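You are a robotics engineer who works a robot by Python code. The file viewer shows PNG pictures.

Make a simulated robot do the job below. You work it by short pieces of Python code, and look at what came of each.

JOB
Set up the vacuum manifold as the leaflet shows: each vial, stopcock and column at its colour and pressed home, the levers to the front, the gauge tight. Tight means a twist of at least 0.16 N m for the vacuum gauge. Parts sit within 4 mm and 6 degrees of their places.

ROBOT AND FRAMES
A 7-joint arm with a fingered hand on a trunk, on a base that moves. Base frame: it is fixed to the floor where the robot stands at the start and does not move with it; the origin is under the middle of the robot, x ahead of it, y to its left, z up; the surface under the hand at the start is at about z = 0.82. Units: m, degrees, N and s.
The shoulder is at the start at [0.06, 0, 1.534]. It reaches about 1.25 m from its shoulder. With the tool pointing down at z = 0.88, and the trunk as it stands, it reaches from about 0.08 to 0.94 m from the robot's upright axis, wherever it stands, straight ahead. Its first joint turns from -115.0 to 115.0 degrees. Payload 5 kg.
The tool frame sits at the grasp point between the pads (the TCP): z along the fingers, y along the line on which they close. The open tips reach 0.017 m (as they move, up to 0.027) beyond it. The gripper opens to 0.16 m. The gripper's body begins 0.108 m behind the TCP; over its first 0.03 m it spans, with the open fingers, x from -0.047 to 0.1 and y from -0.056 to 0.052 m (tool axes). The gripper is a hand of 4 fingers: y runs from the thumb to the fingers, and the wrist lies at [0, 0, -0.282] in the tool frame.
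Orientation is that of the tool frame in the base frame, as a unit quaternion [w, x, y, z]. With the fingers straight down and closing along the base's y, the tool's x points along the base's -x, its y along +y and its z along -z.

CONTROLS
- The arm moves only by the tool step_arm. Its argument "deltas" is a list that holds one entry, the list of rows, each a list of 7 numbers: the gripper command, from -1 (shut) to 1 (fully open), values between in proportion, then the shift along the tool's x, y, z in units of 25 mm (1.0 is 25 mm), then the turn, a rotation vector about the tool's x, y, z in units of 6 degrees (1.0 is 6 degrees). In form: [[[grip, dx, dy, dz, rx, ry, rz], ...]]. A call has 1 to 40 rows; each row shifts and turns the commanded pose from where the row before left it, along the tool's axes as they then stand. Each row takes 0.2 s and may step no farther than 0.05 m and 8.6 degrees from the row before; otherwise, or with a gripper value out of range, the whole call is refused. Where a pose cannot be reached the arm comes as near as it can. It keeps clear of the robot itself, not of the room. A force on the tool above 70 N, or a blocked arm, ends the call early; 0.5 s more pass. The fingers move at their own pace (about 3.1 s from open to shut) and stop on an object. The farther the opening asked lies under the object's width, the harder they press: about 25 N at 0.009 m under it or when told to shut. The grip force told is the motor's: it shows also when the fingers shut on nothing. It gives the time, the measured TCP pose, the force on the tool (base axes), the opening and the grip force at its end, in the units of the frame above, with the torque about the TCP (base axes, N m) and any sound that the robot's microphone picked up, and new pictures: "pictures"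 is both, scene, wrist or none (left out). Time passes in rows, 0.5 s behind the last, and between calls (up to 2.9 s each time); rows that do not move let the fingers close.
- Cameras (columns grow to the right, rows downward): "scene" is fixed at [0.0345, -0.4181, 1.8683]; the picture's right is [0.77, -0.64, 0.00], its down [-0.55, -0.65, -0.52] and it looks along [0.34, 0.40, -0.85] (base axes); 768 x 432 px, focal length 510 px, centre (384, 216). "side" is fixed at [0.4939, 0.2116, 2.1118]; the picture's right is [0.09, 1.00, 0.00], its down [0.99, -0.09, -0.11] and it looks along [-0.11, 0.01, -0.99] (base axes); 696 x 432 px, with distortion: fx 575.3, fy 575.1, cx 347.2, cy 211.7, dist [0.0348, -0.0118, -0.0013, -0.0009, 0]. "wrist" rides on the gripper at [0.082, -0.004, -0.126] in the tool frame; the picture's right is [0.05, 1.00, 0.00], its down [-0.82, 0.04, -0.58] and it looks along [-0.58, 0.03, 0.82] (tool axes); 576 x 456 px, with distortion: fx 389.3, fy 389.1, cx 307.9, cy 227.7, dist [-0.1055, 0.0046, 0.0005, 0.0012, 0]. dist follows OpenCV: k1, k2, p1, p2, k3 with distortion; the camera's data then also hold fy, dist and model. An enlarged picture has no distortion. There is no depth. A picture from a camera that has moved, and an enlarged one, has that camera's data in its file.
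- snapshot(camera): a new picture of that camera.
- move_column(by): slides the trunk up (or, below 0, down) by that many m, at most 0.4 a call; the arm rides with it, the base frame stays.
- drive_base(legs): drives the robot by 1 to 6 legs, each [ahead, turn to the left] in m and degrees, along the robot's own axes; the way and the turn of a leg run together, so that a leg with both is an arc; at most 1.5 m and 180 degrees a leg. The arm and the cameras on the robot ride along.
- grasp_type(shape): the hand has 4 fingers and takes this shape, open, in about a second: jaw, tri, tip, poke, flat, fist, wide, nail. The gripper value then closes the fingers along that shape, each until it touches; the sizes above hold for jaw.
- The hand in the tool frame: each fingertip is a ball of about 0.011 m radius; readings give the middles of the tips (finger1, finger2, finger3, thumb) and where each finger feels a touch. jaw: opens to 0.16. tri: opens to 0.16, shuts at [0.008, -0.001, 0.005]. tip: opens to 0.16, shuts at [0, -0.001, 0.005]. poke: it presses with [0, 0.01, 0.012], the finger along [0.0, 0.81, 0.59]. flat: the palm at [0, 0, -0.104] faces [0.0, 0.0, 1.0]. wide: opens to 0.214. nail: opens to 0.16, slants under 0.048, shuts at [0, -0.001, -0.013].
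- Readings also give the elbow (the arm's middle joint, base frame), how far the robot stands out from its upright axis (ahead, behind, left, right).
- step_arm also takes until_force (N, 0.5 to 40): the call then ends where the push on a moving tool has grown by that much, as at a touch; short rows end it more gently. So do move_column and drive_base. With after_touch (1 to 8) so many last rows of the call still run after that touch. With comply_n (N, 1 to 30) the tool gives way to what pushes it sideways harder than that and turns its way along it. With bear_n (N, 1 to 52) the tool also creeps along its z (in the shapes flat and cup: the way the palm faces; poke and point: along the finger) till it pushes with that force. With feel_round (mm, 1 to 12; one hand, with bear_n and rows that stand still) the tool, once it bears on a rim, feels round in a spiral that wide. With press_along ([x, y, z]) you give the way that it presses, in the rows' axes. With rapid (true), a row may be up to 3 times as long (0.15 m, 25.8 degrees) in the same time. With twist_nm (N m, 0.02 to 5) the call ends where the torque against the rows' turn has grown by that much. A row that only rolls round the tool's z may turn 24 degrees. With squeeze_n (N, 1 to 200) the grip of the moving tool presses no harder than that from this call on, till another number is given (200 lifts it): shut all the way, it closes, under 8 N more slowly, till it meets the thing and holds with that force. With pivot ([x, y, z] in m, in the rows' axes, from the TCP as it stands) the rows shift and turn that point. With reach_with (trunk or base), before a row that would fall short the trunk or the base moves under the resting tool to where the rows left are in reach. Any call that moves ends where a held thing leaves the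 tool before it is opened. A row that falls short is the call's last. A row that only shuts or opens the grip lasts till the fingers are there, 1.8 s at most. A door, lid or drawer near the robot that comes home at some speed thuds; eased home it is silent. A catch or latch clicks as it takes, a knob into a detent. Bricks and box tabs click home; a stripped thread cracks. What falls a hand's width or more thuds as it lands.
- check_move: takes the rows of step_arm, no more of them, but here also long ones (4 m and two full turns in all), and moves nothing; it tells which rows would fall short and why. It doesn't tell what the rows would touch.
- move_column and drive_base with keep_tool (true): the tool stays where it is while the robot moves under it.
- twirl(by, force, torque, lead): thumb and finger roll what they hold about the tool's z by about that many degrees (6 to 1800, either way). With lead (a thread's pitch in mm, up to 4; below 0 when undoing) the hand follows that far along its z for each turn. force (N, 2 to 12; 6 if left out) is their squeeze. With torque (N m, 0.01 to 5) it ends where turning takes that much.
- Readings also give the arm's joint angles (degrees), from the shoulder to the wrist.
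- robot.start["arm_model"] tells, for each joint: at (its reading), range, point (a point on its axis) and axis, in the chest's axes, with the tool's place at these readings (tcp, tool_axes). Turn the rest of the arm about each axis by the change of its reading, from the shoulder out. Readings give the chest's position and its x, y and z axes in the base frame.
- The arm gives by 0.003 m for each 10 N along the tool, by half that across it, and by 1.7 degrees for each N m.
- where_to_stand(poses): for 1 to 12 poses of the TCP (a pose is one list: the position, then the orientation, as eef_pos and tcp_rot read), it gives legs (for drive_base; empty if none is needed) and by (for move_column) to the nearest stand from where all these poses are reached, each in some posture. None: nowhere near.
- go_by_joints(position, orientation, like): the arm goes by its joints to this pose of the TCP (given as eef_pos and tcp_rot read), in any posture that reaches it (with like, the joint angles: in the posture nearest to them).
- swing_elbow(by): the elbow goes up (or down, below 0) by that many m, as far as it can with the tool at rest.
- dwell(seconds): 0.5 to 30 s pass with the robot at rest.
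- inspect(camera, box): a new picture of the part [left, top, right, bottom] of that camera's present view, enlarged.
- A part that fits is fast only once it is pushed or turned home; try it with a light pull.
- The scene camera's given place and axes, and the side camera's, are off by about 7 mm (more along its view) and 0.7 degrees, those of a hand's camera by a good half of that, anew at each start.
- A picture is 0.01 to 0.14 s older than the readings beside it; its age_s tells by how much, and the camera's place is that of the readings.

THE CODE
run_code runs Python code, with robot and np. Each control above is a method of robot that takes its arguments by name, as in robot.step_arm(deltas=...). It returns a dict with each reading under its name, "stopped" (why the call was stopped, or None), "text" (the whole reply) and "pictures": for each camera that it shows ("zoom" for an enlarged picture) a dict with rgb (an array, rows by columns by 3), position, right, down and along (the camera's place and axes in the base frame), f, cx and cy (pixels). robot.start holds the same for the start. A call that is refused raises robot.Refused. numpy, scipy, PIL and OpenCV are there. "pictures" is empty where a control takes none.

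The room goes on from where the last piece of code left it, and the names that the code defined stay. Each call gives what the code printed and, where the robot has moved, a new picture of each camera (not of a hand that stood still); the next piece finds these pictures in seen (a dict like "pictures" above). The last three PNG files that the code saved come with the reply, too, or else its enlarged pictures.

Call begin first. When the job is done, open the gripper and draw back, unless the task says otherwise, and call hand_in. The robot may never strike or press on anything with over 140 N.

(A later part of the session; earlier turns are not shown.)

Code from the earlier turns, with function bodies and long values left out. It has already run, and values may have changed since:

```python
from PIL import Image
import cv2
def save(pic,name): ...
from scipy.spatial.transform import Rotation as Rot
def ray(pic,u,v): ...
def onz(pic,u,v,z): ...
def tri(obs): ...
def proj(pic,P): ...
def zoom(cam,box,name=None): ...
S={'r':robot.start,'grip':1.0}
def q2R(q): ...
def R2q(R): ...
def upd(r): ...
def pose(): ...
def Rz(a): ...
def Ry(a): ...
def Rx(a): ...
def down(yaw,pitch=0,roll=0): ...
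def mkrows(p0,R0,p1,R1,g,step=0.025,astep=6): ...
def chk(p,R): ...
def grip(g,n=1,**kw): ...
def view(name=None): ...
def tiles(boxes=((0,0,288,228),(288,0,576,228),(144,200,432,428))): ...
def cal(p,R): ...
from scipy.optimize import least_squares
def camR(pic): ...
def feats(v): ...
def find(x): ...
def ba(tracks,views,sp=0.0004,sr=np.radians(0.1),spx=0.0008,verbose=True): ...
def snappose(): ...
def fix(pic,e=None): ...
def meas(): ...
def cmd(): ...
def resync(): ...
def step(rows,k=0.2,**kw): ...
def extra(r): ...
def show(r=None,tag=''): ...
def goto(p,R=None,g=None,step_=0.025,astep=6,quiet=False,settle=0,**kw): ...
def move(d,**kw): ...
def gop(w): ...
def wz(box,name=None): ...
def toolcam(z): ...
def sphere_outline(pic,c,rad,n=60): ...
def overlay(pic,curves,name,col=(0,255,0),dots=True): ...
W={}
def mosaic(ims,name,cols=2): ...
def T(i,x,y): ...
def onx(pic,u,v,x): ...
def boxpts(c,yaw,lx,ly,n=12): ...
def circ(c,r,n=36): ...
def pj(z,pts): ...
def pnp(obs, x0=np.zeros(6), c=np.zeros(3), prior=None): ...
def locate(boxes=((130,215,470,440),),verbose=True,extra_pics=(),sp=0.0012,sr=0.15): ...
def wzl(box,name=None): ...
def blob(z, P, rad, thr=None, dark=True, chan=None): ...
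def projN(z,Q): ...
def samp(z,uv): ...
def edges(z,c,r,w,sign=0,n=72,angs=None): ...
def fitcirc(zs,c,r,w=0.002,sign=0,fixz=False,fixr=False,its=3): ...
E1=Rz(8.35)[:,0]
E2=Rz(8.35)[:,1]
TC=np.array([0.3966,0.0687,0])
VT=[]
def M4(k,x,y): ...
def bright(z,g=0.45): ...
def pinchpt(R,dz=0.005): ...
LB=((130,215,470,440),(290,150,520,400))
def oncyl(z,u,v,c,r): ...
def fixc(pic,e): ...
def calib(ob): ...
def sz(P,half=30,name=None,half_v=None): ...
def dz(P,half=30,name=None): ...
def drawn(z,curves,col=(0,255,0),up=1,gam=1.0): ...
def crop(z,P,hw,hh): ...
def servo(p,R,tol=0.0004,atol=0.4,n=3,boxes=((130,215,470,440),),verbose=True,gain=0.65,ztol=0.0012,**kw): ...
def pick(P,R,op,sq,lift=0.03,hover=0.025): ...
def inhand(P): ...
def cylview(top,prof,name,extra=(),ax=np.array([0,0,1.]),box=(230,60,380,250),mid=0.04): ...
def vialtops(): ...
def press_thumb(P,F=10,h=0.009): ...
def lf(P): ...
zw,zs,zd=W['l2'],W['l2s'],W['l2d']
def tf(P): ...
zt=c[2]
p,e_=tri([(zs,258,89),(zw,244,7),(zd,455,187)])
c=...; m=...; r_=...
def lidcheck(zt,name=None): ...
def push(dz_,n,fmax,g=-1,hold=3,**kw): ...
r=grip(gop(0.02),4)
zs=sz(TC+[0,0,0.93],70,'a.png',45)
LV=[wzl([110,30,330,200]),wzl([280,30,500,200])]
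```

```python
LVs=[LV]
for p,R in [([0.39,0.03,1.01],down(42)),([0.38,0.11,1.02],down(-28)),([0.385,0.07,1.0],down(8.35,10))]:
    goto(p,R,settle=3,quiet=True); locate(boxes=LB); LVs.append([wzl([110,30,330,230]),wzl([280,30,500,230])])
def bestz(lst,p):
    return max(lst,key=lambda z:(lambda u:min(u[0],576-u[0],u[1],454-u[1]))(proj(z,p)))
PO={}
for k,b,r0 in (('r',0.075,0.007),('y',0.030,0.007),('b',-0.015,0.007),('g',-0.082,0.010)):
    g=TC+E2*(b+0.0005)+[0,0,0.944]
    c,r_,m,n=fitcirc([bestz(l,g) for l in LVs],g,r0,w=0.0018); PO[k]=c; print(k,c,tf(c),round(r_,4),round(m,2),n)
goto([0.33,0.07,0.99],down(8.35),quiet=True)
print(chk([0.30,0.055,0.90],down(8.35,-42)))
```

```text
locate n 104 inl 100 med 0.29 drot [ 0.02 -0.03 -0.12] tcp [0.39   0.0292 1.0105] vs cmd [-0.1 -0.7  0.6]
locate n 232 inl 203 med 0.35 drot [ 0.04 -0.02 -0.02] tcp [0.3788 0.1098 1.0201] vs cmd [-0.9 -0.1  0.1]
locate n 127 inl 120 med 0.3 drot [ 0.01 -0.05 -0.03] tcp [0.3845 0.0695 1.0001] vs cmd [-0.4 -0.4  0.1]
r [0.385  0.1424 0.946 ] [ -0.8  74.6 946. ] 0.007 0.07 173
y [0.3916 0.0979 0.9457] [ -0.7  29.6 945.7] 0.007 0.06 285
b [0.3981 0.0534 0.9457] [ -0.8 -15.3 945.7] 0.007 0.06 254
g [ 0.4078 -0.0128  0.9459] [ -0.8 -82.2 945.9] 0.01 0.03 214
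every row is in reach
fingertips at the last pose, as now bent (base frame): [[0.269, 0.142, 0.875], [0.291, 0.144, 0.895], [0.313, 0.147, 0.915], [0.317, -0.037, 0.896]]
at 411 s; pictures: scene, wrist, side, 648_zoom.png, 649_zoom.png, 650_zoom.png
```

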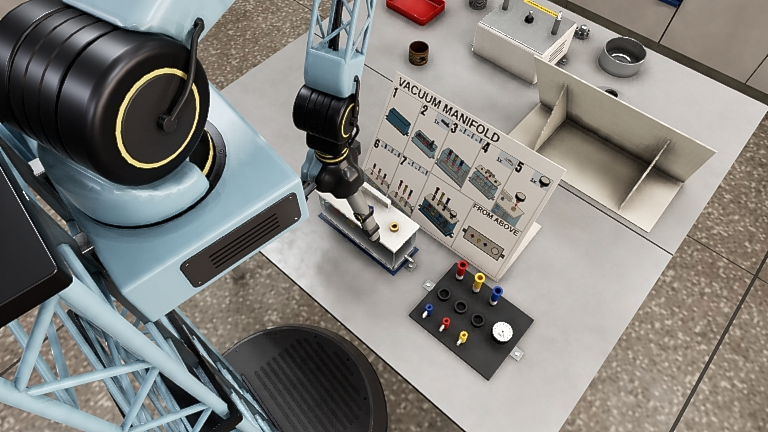

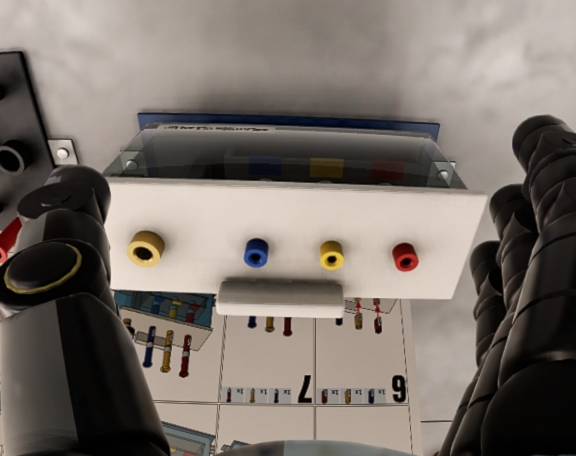

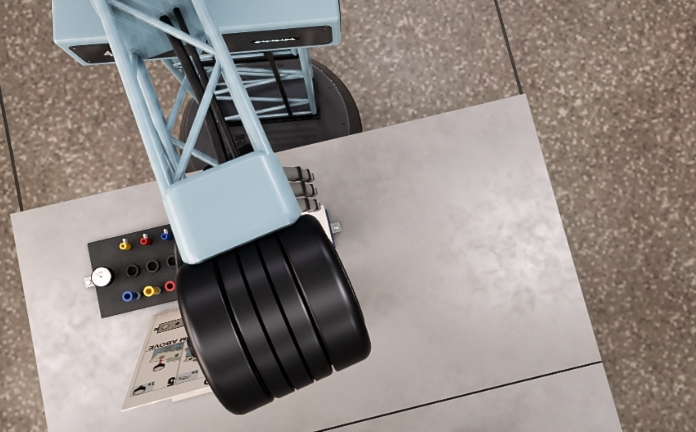

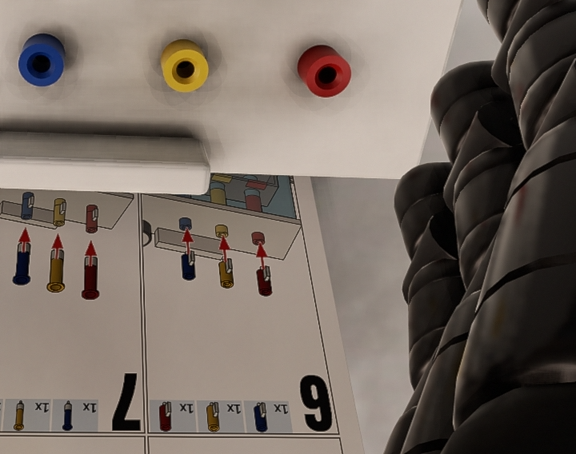

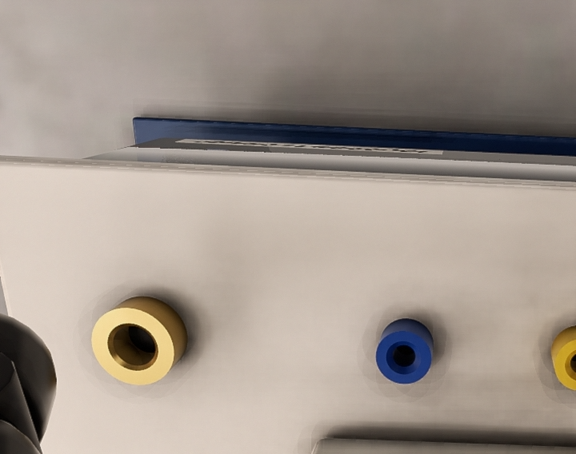

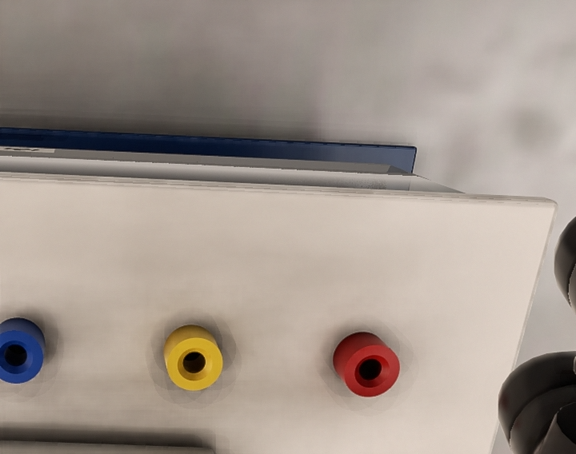

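```python
goto([0.285,0.055,0.97],down(8.35,-15),step_=0.015)
goto([0.29,0.055,0.905],down(8.35,-40),step_=0.012,astep=4,until_force=5,settle=3); print(S['r']['joint angles'])
z1=wz([130,100,330,300]); z2=wz([290,100,490,300])
mosaic([np.asarray(z['rgb'])[::-1,::-1] for z in (z2,z1)],'a.png')
```

```text
t 411.5 p [0.3118, 0.0628, 0.9812] ypr [ 8.2 -5.6 -0.1] err [26.8  7.8 11.2] F [-0.1, 0.1, -0.3] T [0.0, 0.01, 0.0] op 0.1591 ff 0.1 stop None out of reach, approached as far as the arm can: row 2 (row 2: joint 4 at its end (1 is at the shoulder); short by 0.006 m and 2.0 degrees)
 t 412.2 p [0.3129, 0.0631, 0.9782] ypr [ 8.  -6.3 -0.1] err [22.9  8.1 73.2] F [0.1, 0.2, -0.5] T [0.0, -0.07, -0.02] op 0.1591 ff 0.0 stop None out of reach, approached as far as the arm can: row 1 (row 1: joint 4 at its end (1 is at the shoulder); short by 0.006 m and 3.0 degrees)
[-22.6, 73.3, -5.2, 146.6, -4.8, -46.1, -73.3]
at 412 s; pictures: scene, wrist, side, a.png
```

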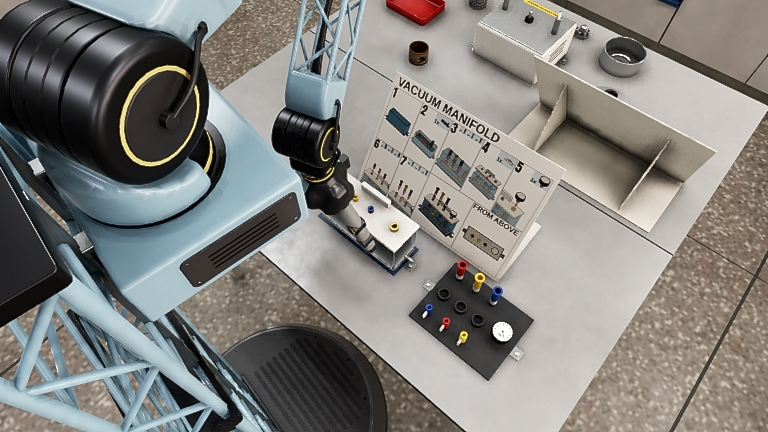

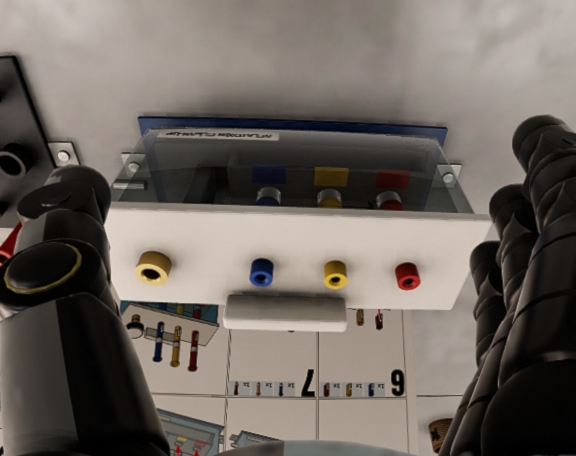

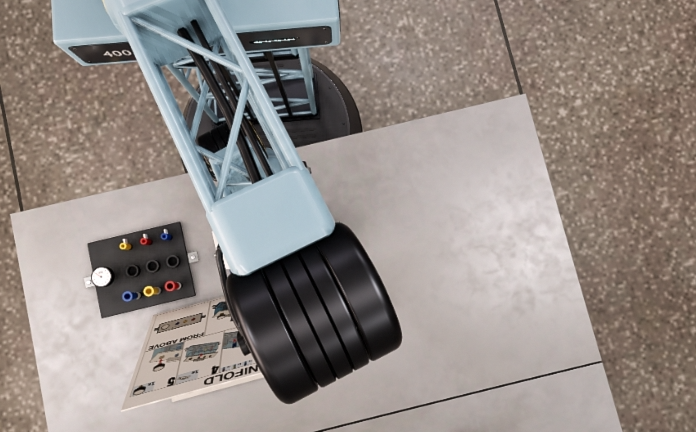

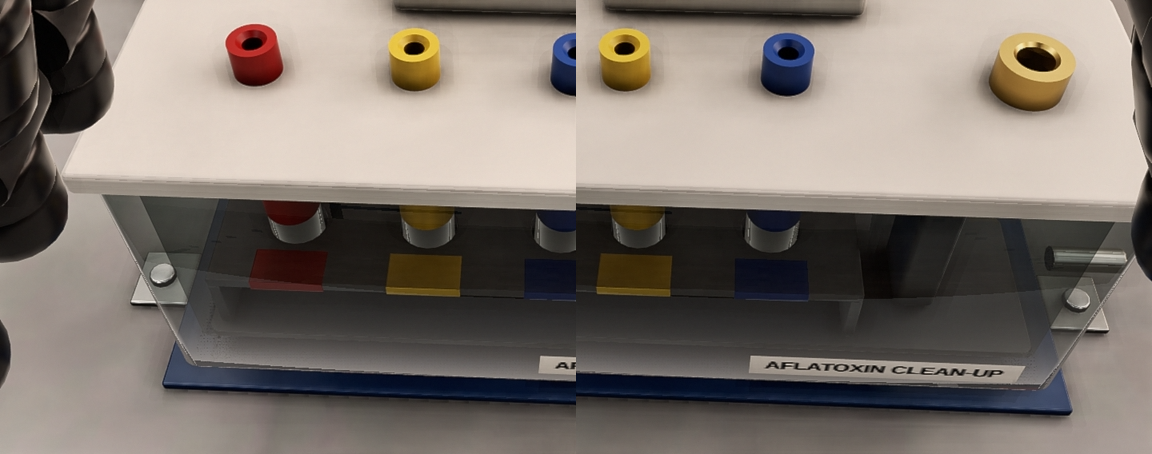

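```python
_goto=goto
class Short(Exception): pass
def goto(p,R=None,**kw):
    r=_goto(p,R,**kw)
    if 'out of reach' in r['text'] or (r['stopped'] and 'until_force' not in kw and 'twist_nm' not in kw):
        show(r); raise Short(r['stopped'] or 'fell short')
    return r
goto([0.37,0.10,1.03],down(8.35),quiet=True)
goto([0.36,0.30,1.02],down(-81.65),quiet=True)
goto([0.365,0.29,0.95],down(-81.65,-25),step_=0.015,quiet=True)
goto([0.367,0.275,0.90],down(-81.65,-47),step_=0.012,astep=4,until_force=5,settle=3)
z1=wz([200,110,420,290])
mosaic([np.asarray(z1['rgb'])[::-1,::-1]],'a.png',1)
goto([0.365,0.29,0.96],down(-81.65,-25),step_=0.015,quiet=True)
goto([0.37,0.28,1.03],down(-60),quiet=True)
gc=np.array([0.4423,-0.3087,0.8715])
Image.fromarray(drawn(crop(VT[3][0],gc-[0,0,0.01],130,130),[circ(gc,0.0225),circ(gc-[0,0,0.016],0.0225),circ(gc-[0,0,0.036],0.008),circ(gc-[0,0,0.046],0.008)],up=3,gam=0.45)).save('b.png')
```

```text
t 422.2 p [0.367, 0.277, 0.9008] ypr [-81.6 -47.3   0. ] err [-0.   2.   0.8] F [-0.12, 0.18, 0.16] T [-0.01, 0.03, -0.01] op 0.1591 ff 0.0 stop None
at 427 s; pictures: scene, wrist, side, a.png, b.png
```

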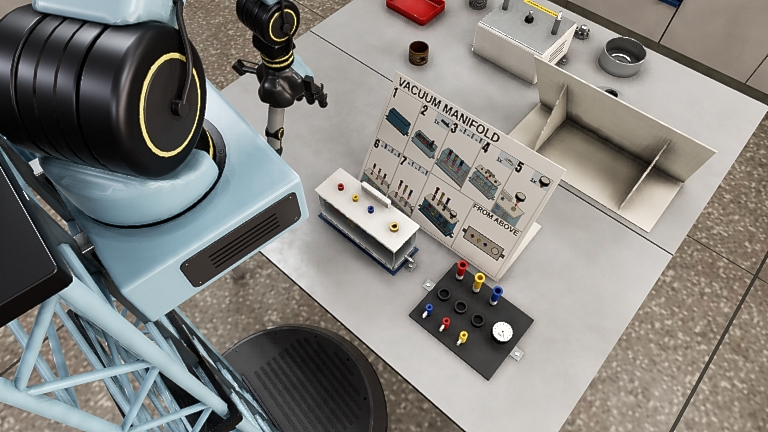

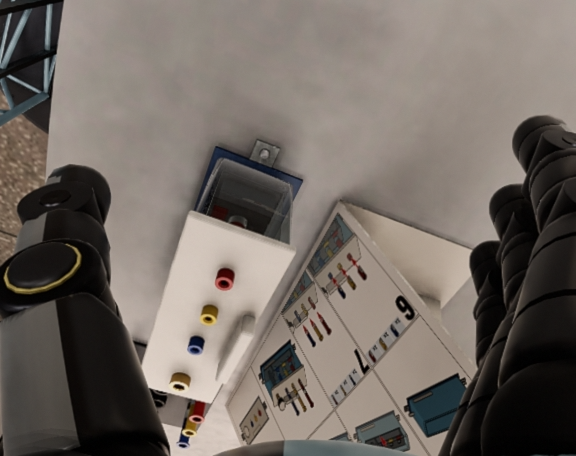

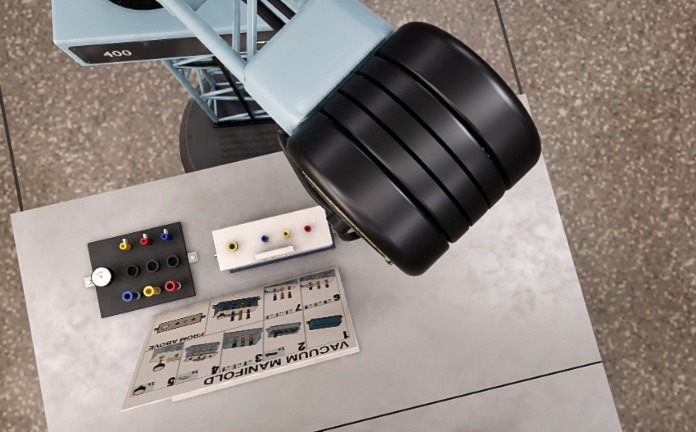

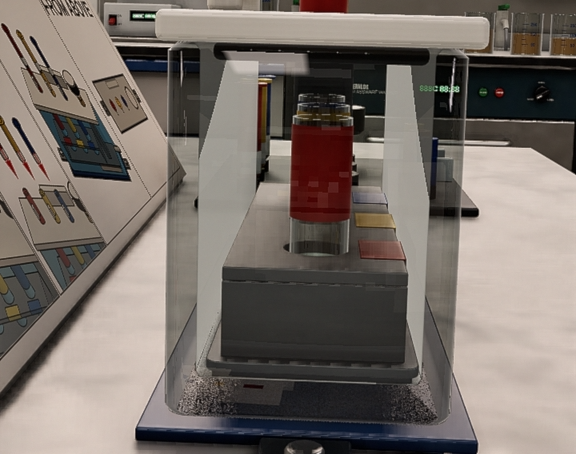

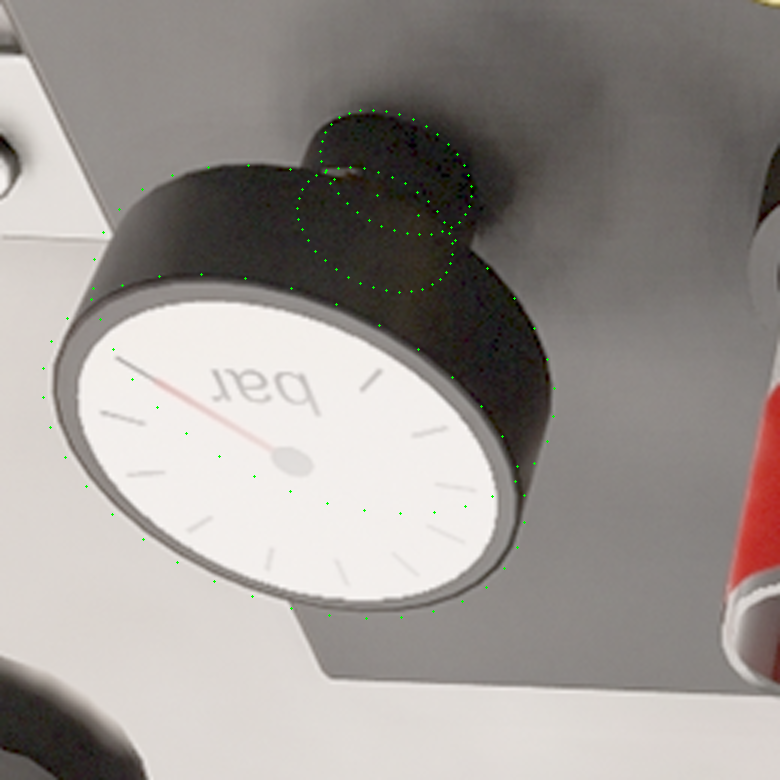

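```python
def fit3d(zs,c,r,w=0.0012,sign=0,fixr=False,nrm=None,its=3,prior=None):
    c=np.array(c,float); t=np.zeros(2) if nrm is None else np.array(nrm[:2],float)
    def frame(t):
        n=np.r_[t,np.sqrt(1-t@t)]; a=np.cross([0,1,0],n); a/=np.linalg.norm(a); return a,np.cross(n,a),n
    for it in range(its):
        a,b,n=frame(t); rays=[]; ww=w if it==0 else max(w/2,0.0006)
        for z in zs:
            an=np.linspace(0,2*np.pi,120,endpoint=False); rs=np.linspace(r-ww,r+ww,41)
            Q=c+rs[None,:,None]*(np.cos(an)[:,None]*a+np.sin(an)[:,None]*b)[:,None,:]
            uv=projN(z,Q); d=np.diff(samp(z,uv),axis=1)
            g=np.linalg.norm(d,axis=2) if sign==0 else sign*d.mean(2)
            g=cv2.GaussianBlur(np.nan_to_num(g),(5,1),1.2); k=g.argmax(1)
            e=np.array([(uv[i,k[i]]+uv[i,k[i]+1])/2 for i in range(120) if 0<k[i]<39 and g[i,k[i]]>0.4*np.median(g.max(1))]).reshape(-1,2)
            rays.append((z['position'],np.c_[(e[:,0]-z['cx'])/z['f'],(e[:,1]-z['cy'])/z['f'],np.ones(len(e))]@camR(z).T))
        def res(x):
            a,b,n=frame(x[3:5]); rr=r if fixr else x[5]
            return np.concatenate([np.linalg.norm(o+d*(((x[:3]-o)@n)/(d@n))[:,None]-x[:3],axis=1)-rr for o,d in rays])*1000
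        s=least_squares(res,np.r_[c,t,r],loss='cauchy',f_scale=0.1,x_scale=[.001,.001,.001,.02,.02,.001])
        c=s.x[:3]; t=s.x[3:5]; r=r if fixr else s.x[5]
    return c,frame(t)[2],r,float(np.median(abs(s.fun)))
zs=[bestz(v[:4],gc) for v in VT]
c,n,rg,m=fit3d(zs,gc,0.0197,w=0.0015,sign=-1); print(c,np.degrees(n[:2]),rg,m); GC=c
goto([0.39,-0.10,1.04],down(20),quiet=True)
r=upd(robot.grasp_type(shape='tip')); S['grip']=1.0
Rg=down(88,0,-2)
tgt=GC-[0,0,0.008]-pinchpt(Rg)
goto([0.43,-0.29,0.99],down(60),g=gop(0.058),quiet=True)
goto(tgt+[0,0,0.03],Rg,step_=0.015,settle=4); print(S['r']['joint angles'])
locate(boxes=LB+((0,200,250,440),))
z=wzl([200,90,410,270]); zs_=sz(GC,30)
print(fitcirc([z],GC,rg,w=0.002,sign=-1,fixz=True),fitcirc([zs_],GC,rg,w=0.002,sign=-1,fixz=True))
save(z,'a.png')
```

```text
[ 0.4424 -0.3087  0.8716] [ 0.2651 -0.0428] 0.01952729340894059 0.10097482418602172
 t 436.4 p [0.4436, -0.3092, 0.8983] ypr [88.1 -0.   1.9] err [ 1.  -0.5 -0.3] F [0.04, -0.32, -0.13] T [0.02, -0.01, -0.02] op 0.0586 ff 0.0 stop None 
[13.3, 78.6, -25.4, 111.2, -75.4, -25.2, -123.6]
locate n 12 inl 4 med 1.62 drot [-0.01  0.02 -0.01] tcp [ 0.4445 -0.3082  0.8985] vs cmd [ 1.6  0.6 -0.1]
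(array([ 0.4426, -0.3089,  0.8716]), np.float64(0.019453988417350368), 0.02433927951923584, 72) (array([ 0.4422, -0.3091,  0.8716]), np.float64(0.019082096481359605), 0.3224616461461778, 50)
at 436 s; pictures: scene, wrist, side, a.png
```

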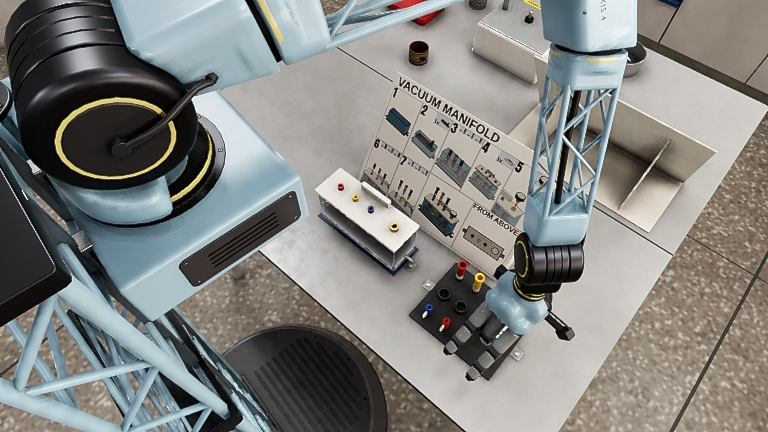

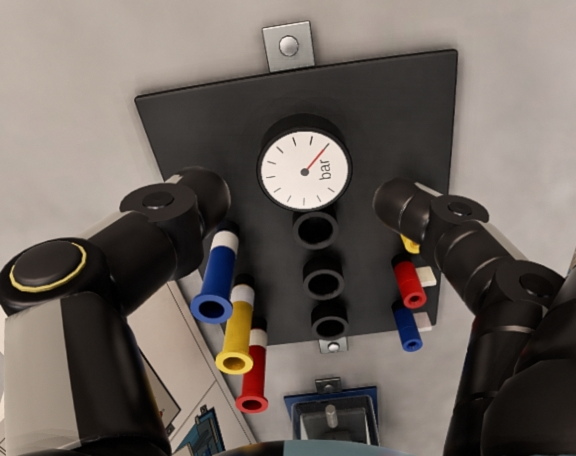

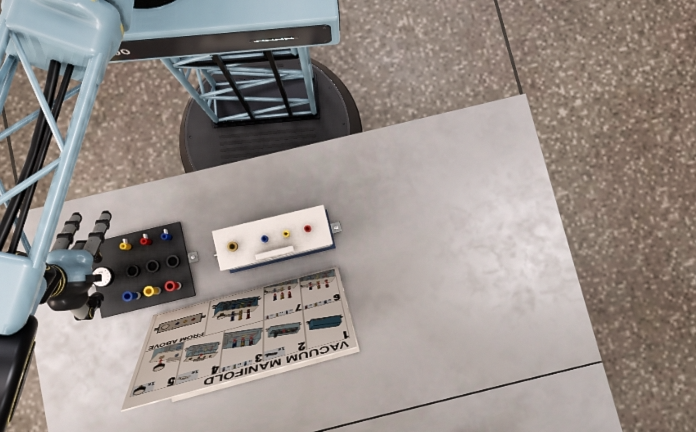

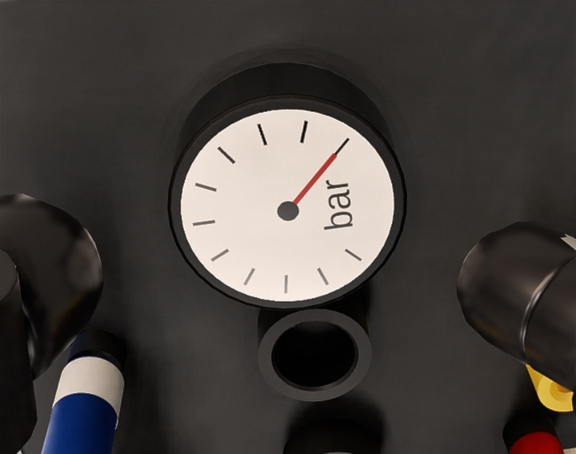

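```python
def dial_tool(guess,nrm=None):
    z=toolcam(wz([200,110,410,300])); F=np.diag([1,-1,-1.])   # flip so that the normal is near +z
    q=dict(z); 
    for k in ('position','right','down','along'): q[k]=F@z[k]
    c,n,r_,m=fit3d([q],F@np.array(guess),0.0195,w=0.0025,sign=-1,fixr=True,its=4,nrm=None if nrm is None else F@nrm)
    W['dial']=z
    return F@c,F@n,m
move([-0.0017,-0.0007,-0.015],g=gop(0.054),step_=0.005,settle=3)
c,n,m=dial_tool([0,0,0.012]); print(c,np.degrees(n[:2]),m, 'up in tool',np.degrees(S['cR'][2,:2]))
d=S['cR']@c; print('dial from tcp',d)
r=move([d[0]+0.0002,d[1],d[2]-0.003],step_=0.003,until_force=2.5,settle=3)
c,n,m=dial_tool([0,0,-0.003]); print(c,np.degrees(n[:2]),m)
```

```text
t 437.9 p [0.442, -0.3101, 0.8829] ypr [88.1 -0.   1.9] err [ 0.9 -0.6 -0.7] F [-0.07, -0.27, -0.05] T [-0.02, -0.01, -0.01] op 0.054 ff 0.1 stop None 
[-0.0003  0.0003  0.0122] [-0.0102  1.7884] 0.031251170269024076 up in tool [-0.0178  1.9509]
dial from tcp [-0.0007  0.0003 -0.0122]
 t 439.9 p [0.4425, -0.3089, 0.8689] ypr [88.1 -0.   1.9] err [1.7 0.4 0.7] F [-0.05, -0.21, 0.18] T [0.0, 0.0, 0.01] op 0.054 ff 0.0 stop None 
[-0.0001  0.0003 -0.0025] [-0.0275  1.7741] 0.029398405704506372
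at 440 s; pictures: scene, wrist, side, 680_zoom.png, 682_zoom.png
```

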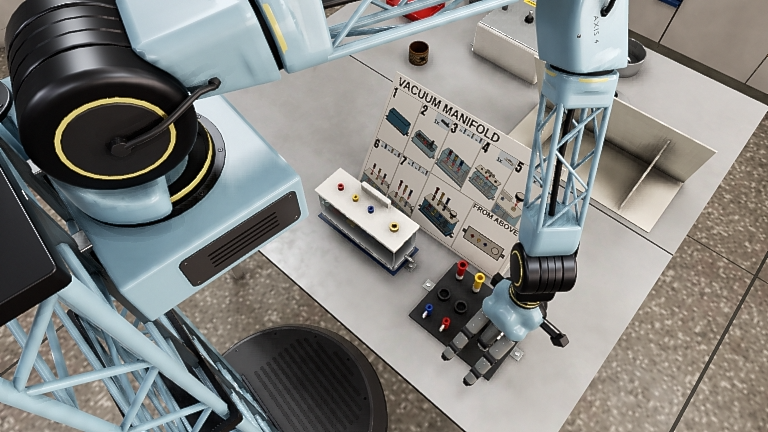

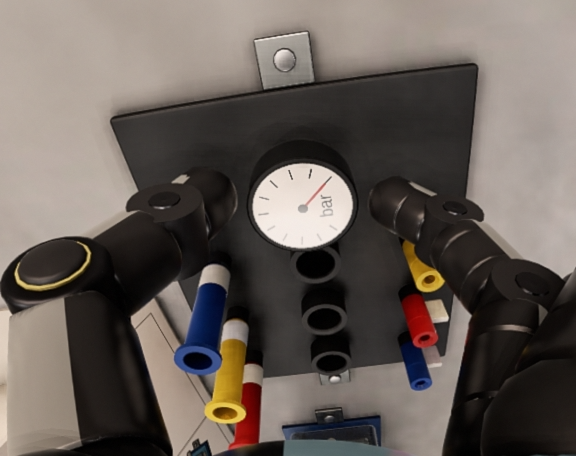

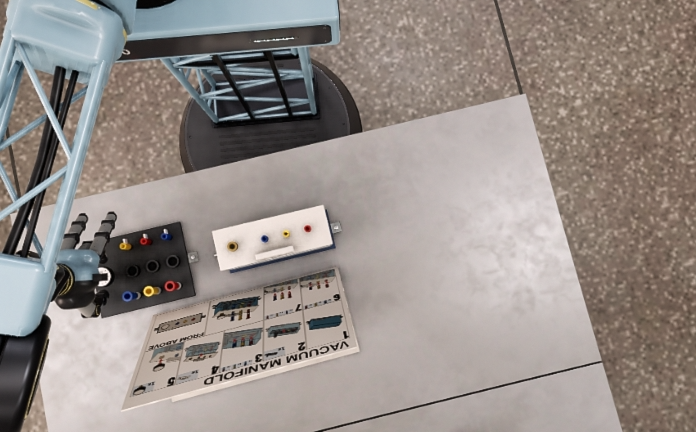

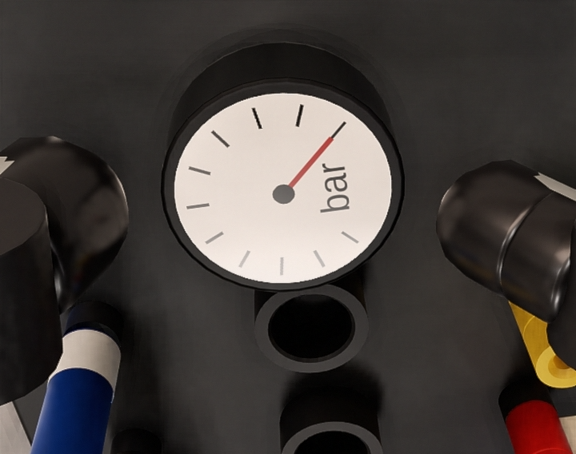

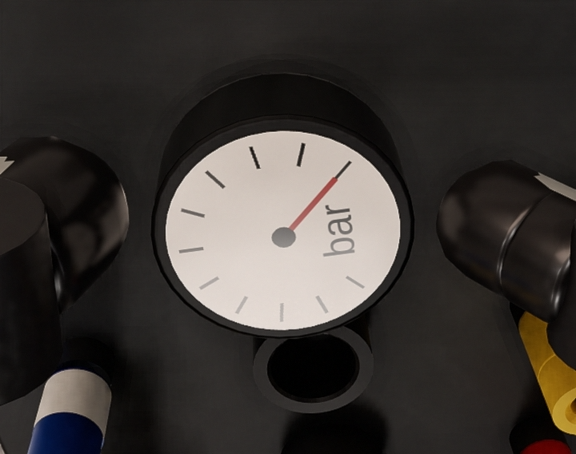

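```python
goto(S['cp']+[0,0,-0.0005],S['cR']@Rx(1.8),settle=3)
c,n,m=dial_tool([0,0,-0.003]); print(c,np.degrees(n[:2]),m)
r=grip(-1,8,squeeze_n=12); show(r); print(r['fingertips'])
c,n,m=dial_tool([0,0,-0.003]); print(c,np.degrees(n[:2]),m)
r=move([0,0,0.035],step_=0.003,until_force=10,settle=3)
c,n,m=dial_tool([0,0,-0.003]); print(c,np.degrees(n[:2]),m)
save(W['dial'],'a.png'); sz(GC+[0,0,0.02],30,'b.png');
```

```text
t 440.8 p [0.4418, -0.3086, 0.868] ypr [88.2 -0.2  0. ] err [0.6 0.6 0.1] F [0.17, 0.05, 0.1] T [0.02, -0.02, 0.01] op 0.054 ff 0.1 stop None 
[ 0.0001  0.0003 -0.0034] [-0.1887  0.0436] 0.030538164633591575
 t 443.7 p [0.4419, -0.3087, 0.8678] ypr [88.2 -0.2  0. ] err [ 0.6  0.4 -0.1] F [0.02, 0.03, 0.13] T [0.01, 0.01, -0.01] op 0.0388 ff 12.1 stop None touch: [-, [-0.0001, 0.021, 0.0055], -, [0.0003, -0.0216, 0.004]]
[[0.03, 0.0938, 0.0031], [-0.0002, 0.0289, 0.0064], [-0.0308, 0.0965, 0.0046], [-0.0001, -0.0319, 0.0042]]
[ 0.      0.0003 -0.0036] [-0.0419  0.1078] 0.030289812901746968
 t 446.9 p [0.4404, -0.3089, 0.903] ypr [88.2 -0.2  0. ] err [-0.9  0.2  0.1] F [-0.23, -0.04, -0.6] T [0.0, 0.02, -0.01] op 0.0385 ff 12.2 stop None touch: [-, [-0.0003, 0.0215, 0.0054], -, [0.0002, -0.0218, 0.0043]]
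[ 0.0001  0.0003 -0.0036] [-0.062   0.1406] 0.02956382892326491
at 447 s; pictures: scene, wrist, side, a.png, b.png
```

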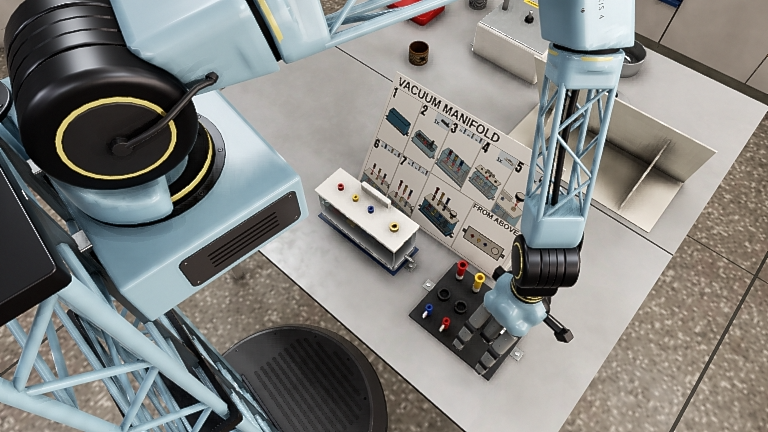

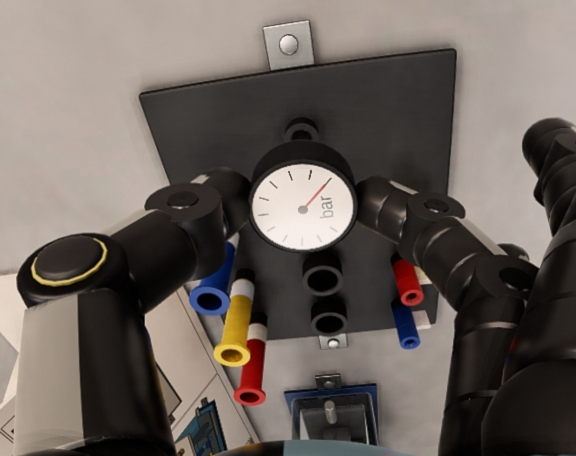

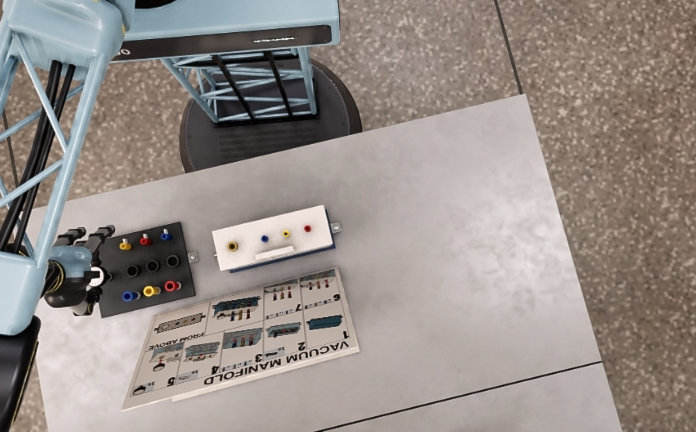

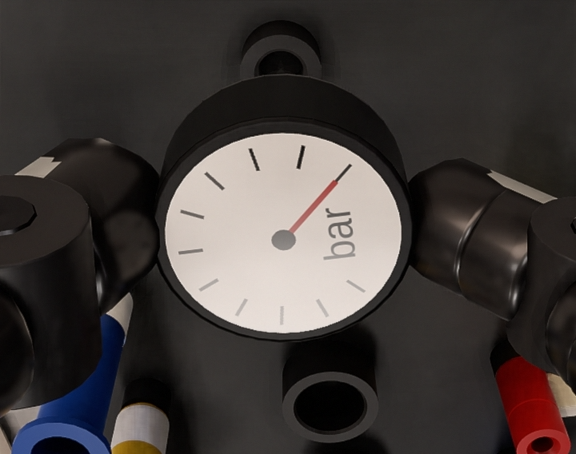

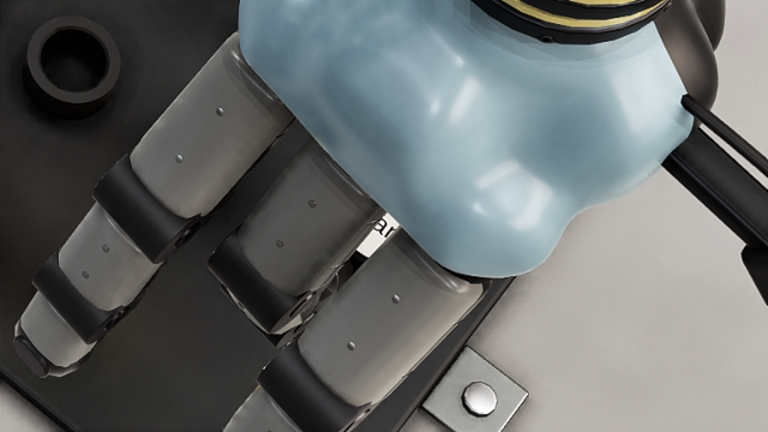

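```python
move([0,0,0.10],step_=0.015,quiet=True)
goto([0.41,-0.15,1.04],down(40),step_=0.02,quiet=True)
goto([0.39,-0.13,1.04],down(40,28),step_=0.015,astep=4,settle=3); locate()
P_=S['vp']+S['vR']@[0,0,0.02]; z=sz(P_,28)
def tcirc(zt,r_,n=28,xy=(0,0.0003)): return [S['vp']+S['vR']@np.array([xy[0]+r_*np.cos(t),xy[1]+r_*np.sin(t),zt]) for t in np.linspace(0,2*np.pi,n,endpoint=False)]
Image.fromarray(drawn(crop(z,P_,130,130),[tcirc(-0.0036,0.0195),tcirc(0.0424,0.005),tcirc(0.0324,0.005)],up=3,gam=0.7)).save('a.png')
```

```text
t 453.2 p [0.392, -0.1303, 1.0392] ypr [40.3 27.8  0.2] err [ 2.  -0.3 -0.8] F [-0.26, 0.06, -0.64] T [0.03, 0.0, -0.02] op 0.0385 ff 11.9 stop None touch: [-, [-0.0004, 0.0212, 0.0063], -, [-0.0002, -0.0226, 0.0033]]
locate n 61 inl 55 med 0.46 drot [ 0.1  -0.02  0.06] tcp [ 0.3908 -0.1303  1.0405] vs cmd [ 0.4 -0.2  0.6]
at 453 s; pictures: scene, wrist, side, a.png
```

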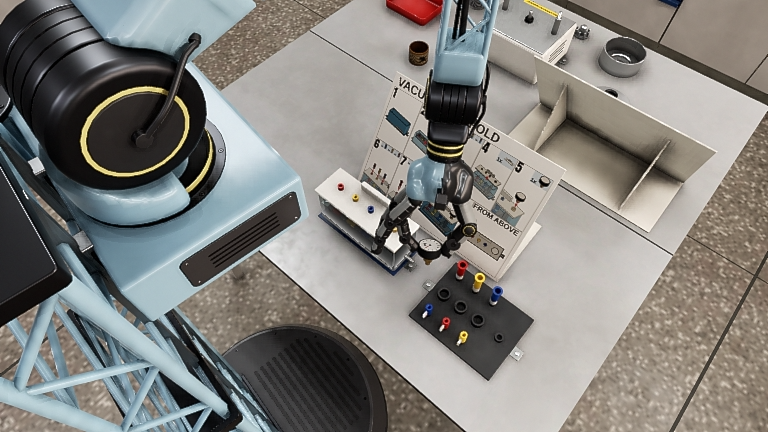

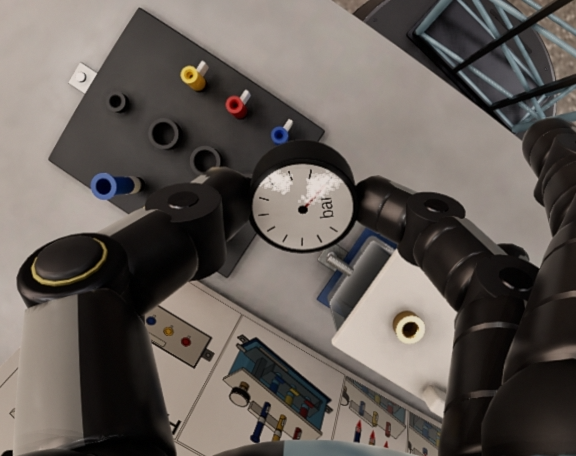

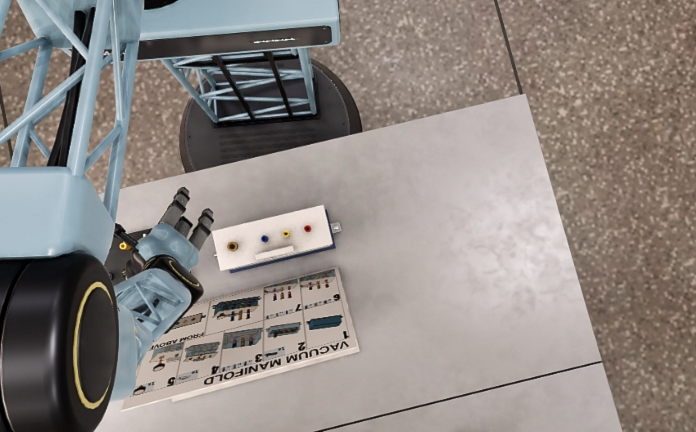

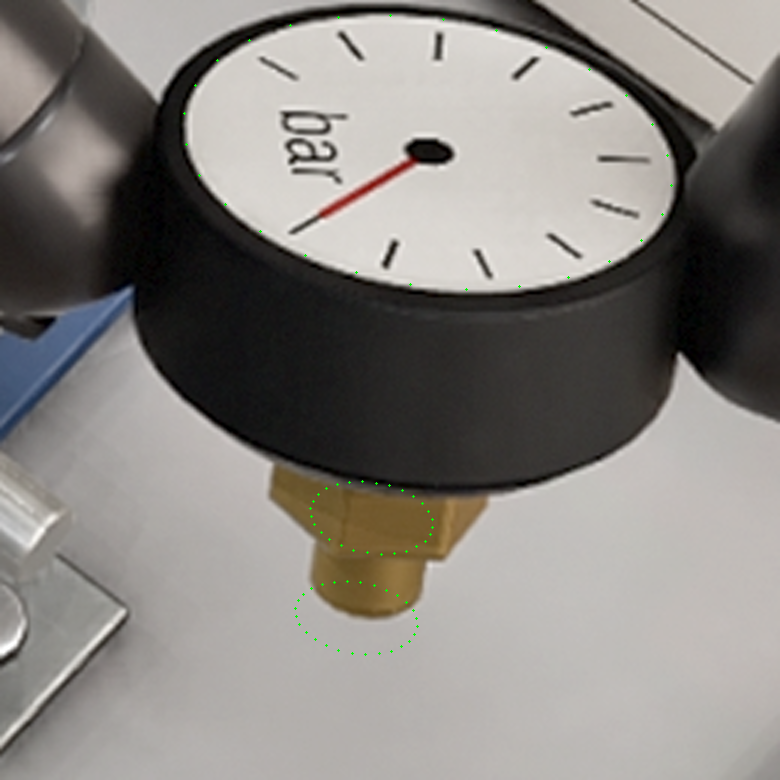

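```python
Rs_=down(55)
goto([0.40,-0.09,1.045],Rs_,step_=0.015,astep=4,quiet=True)
pg=np.array([*PO['g'][:2],0]); go=Rs_@np.array([0.0001,0.0003,0])
goto(pg-go+[0,0,1.03],Rs_,step_=0.015,settle=2,quiet=True)
locate(boxes=LB); z=wzl([220,40,400,180]); print(fitcirc([z],PO['g'],0.010,fixz=True))
goto(pg-go+[0,0,0.992],Rs_,step_=0.006,settle=3); print(S['r']['joint angles'])
servo(pg-go+[0,0,0.992],Rs_,boxes=LB,n=3)
c,n,m=dial_tool([0,0,-0.003]); print(c,np.degrees(n[:2]),m)
print('tip',S['vp']+S['vR']@(c-n*0.0426),PO['g'])
r=move([0,0,-0.016],step_=0.001,until_force=3,settle=2)
locate(boxes=LB); c,n,m=dial_tool([0,0,-0.003]); print(c,np.degrees(n[:2]),m); print('tip',S['vp']+S['vR']@(c-n*0.0426))
sz(PO['g']+[0,0,0.02],30,'a.png');
```

```text
locate n 81 inl 73 med 0.35 drot [ 0.03 -0.02  0.04] tcp [ 0.4083 -0.0143  1.0298] vs cmd [ 0.4 -1.4 -0. ]
(array([ 0.4077, -0.0129,  0.9459]), np.float64(0.009980489492999744), 0.02844101326832365, 54)
 t 459.0 p [0.4073, -0.0119, 0.991] ypr [54.8  0.2 -0. ] err [-0.8  1.  -1. ] F [0.35, -0.03, -1.12] T [0.02, -0.02, 0.02] op 0.0385 ff 12.2 stop None touch: [-, [-0.0003, 0.0211, 0.0064], -, [-0.0001, -0.0223, 0.0043]]
[-20.8, 67.2, -20.1, 136.6, -41.2, -28.6, -94.6]
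  servo [-0.65 -0.   -0.3 ] [ 0.16 -0.03  0.27]
  servo [-0.56  0.11 -0.35] [ 0.17 -0.03  0.26]
  servo [-0.51  0.09 -0.37] [ 0.18 -0.02  0.27]
  servo [ 0.66  0.04 -0.04] [0.15 0.01 0.28]
[ 0.      0.0002 -0.0034] [-0.0482  0.2309] 0.030320551098772866
tip [ 0.4073 -0.013   0.9529] [ 0.4078 -0.0128  0.9459]
 t 464.6 p [0.4073, -0.0136, 0.9816] ypr [54.8  0.3  0. ] err [-0.1 -0.7  5.6] F [-0.2, -0.2, 0.8] T [-0.01, 0.04, 0.02] op 0.0385 ff 12.2 stop stopped in row 15: the force on the tool changed by as much as was asked; the commanded pose now lies on the row's line, as far along as the tool got touch: [-, [-0.0003, 0.0211, 0.0057], -, [0.0008, -0.0215, 0.0042]] | stopped in row 15: the force on the tool changed by as much as was asked; the commanded pose now lies on the row's line, as far along as the tool got
locate n 61 inl 49 med 0.33 drot [-0.01 -0.01 -0.04] tcp [ 0.4079 -0.0132  0.9806] vs cmd [ 0.1  0.6 -0.3]
[ 0.0001  0.0002 -0.0035] [ 0.1131 -0.0294] 0.029733283585896622
tip [ 0.4077 -0.0131  0.9415]
at 465 s; pictures: scene, wrist, side, a.png
```

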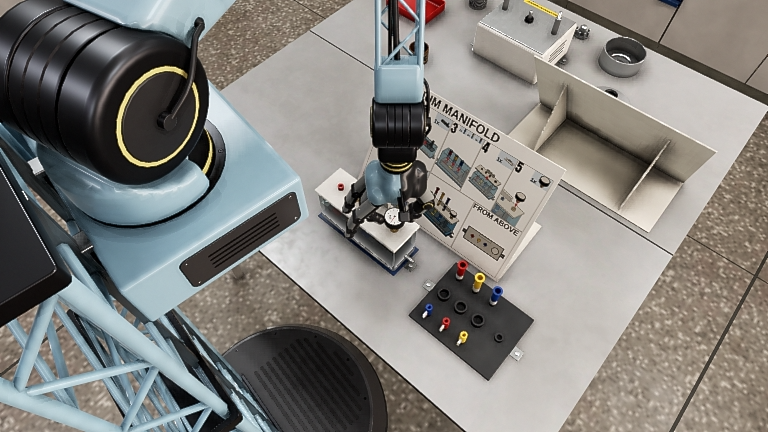

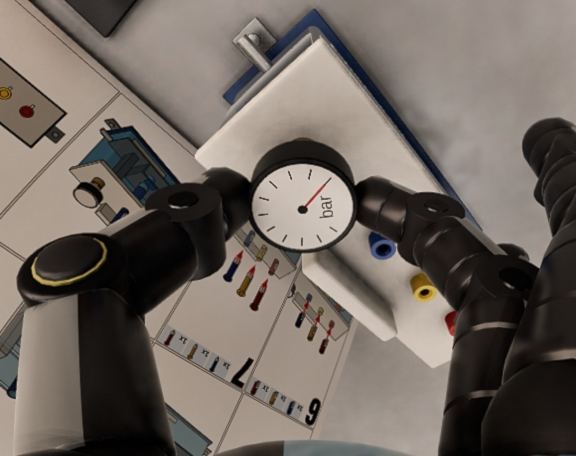

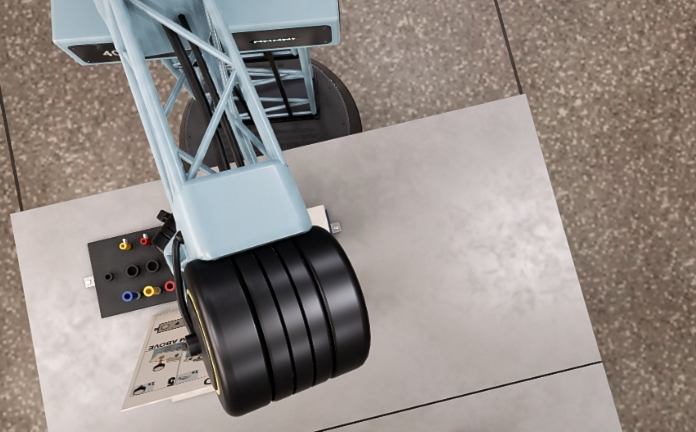

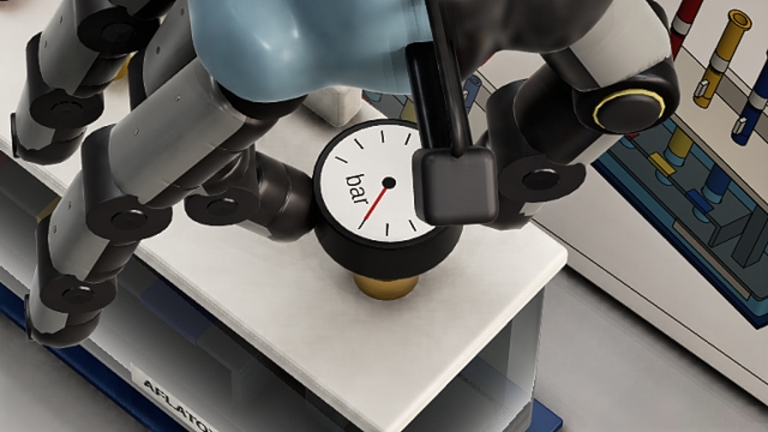

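```python
def ft(n=3):
    F=[];Tq=[]
    for i in range(n):
        r=step([[S['grip'],0,0,0,0,0,0]]*3,k=0); F.append(r['mean force']); Tq.append(r['wrist_torque'])
    return np.mean(F,0),np.mean(Tq,0)
def sounds(r): return ' '.join(l for l in r['text'].split('\n') if any(w in l.lower() for w in ('sound','heard','click','crack','thud')))
TURN=[0]
def needle():
    # heading of the red needle in the base frame, from the last dial picture
    z=W['dial']; im=np.asarray(z['rgb']).astype(int); m=(im[...,0]-im[...,1]>70)&(im[...,0]-im[...,2]>70)
    vs,us=np.nonzero(m); c=W['dc']; P=[]
    for u,v in zip(us,vs):
        o,d=ray(z,u,v); p=o+d*(c[2]-o[2])/d[2]
        if np.linalg.norm(p-c)<0.018: P.append(p-c)
    if len(P)<10: return np.nan
    d=np.mean(P,0); return np.degrees(np.arctan2(d[1],d[0]))
def turn(deg,dz_=0,dxy=(0,0),per=6,tw=0.12,**kw):
    n=int(np.ceil(abs(deg)/per)); p0,R0=cmd(); p1=p0+np.array([dxy[0],dxy[1],dz_]); rows=[]; R=R0
    for i in range(n):
        d=R.T@((p1-p0)/n)/0.025; rows.append([S['grip'],*map(float,d),0,0,deg/n/6]); R=R@Rz(deg/n)
    if tw: kw['twist_nm']=tw
    r=step(rows,k=0,**kw)
    y0=Rot.from_matrix(R0.T@q2R(r['tcp_rot'])).as_rotvec()[2]; 
    return r,np.degrees(y0)
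def status(r,tag=''):
    F,Tq=ft(2); c,n,m=dial_tool([0,0,-0.003]); W['dc']=c
    print(tag,'turned',round(TURN[0]),'cmd',S['cp'],'p',S['r']['eef_pos'],'F',np.round(F,1),'T',np.round(Tq,3),'dial',np.round(c*1000,1),np.round(np.degrees(n[:2]),1),'needle',round(needle(),1),'j',S['r']['joint angles'][4:],r['stopped'] or '',sounds(r))
    return F,Tq
push(-0.0005,4,2.5)
F,Tq=status(S['r'])
for i in range(4):
    dz_=-0.0001+np.clip((F[2]-3)/3300*0.7,-0.0006,0.0006); dxy=np.where(abs(F[:2])>1.0,F[:2]/6700*0.7,0)
    r,a=turn(30,dz_,dxy); TURN[0]+=a; F,Tq=status(r)
    if r['stopped'] or np.linalg.norm(F[:2])>6: break
```

```text
cmd z 0.9804 z 0.9814 F [0.25, -0.62, 0.36] T [0.02, 0.04, -0.01]  
  cmd z 0.9799 z 0.9812 F [0.02, -0.54, 3.1] T [0.03, 0.08, -0.02]  
 turned 0 cmd [ 0.4077 -0.0138  0.9799] p [0.4074, -0.0137, 0.9812] F [ 0.2 -0.8  3. ] T [0.025 0.06  0.02 ] dial [ 0.1  0.3 -3.9] [0.1 0.1] needle 34.4 j [-40.6, -29.3, -94.6]  
 turned 30 cmd [ 0.4077 -0.0138  0.9798] p [0.4075, -0.0134, 0.9811] F [ 0.1 -0.8  0.5] T [0.07  0.035 0.02 ] dial [ 0.   0.3 -3.9] [-0.1  0.2] needle 34.3 j [-31.2, -25.3, -78.4]  
 turned 60 cmd [ 0.4077 -0.0138  0.9792] p [0.408, -0.0122, 0.9792] F [1.1 0.9 2.9] T [ 0.05  -0.035  0.02 ] dial [-0.1  0.4 -4.2] [-0.2  0.3] needle 34.2 j [-20.0, -22.8, -63.1]  
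 turned 90 cmd [ 0.4079 -0.0138  0.979 ] p [0.4071, -0.013, 0.9787] F [ 0.4 -0.6  3.2] T [ 0.03 -0.02  0.01] dial [-0.1  0.4 -4.2] [-0.2  0.2] needle 34.1 j [-7.6, -21.6, -47.9]  
 turned 119 cmd [ 0.4079 -0.0138  0.979 ] p [0.4068, -0.0125, 0.9788] F [0.4 0.2 0.8] T [ 0.04  -0.065  0.005] dial [-0.   0.5 -4.1] [0.  0.1] needle 34.0 j [6.8, -21.2, -35.7]
at 479 s; pictures: scene, wrist, side, 735_zoom.png, 739_zoom.png, 743_zoom.png
```

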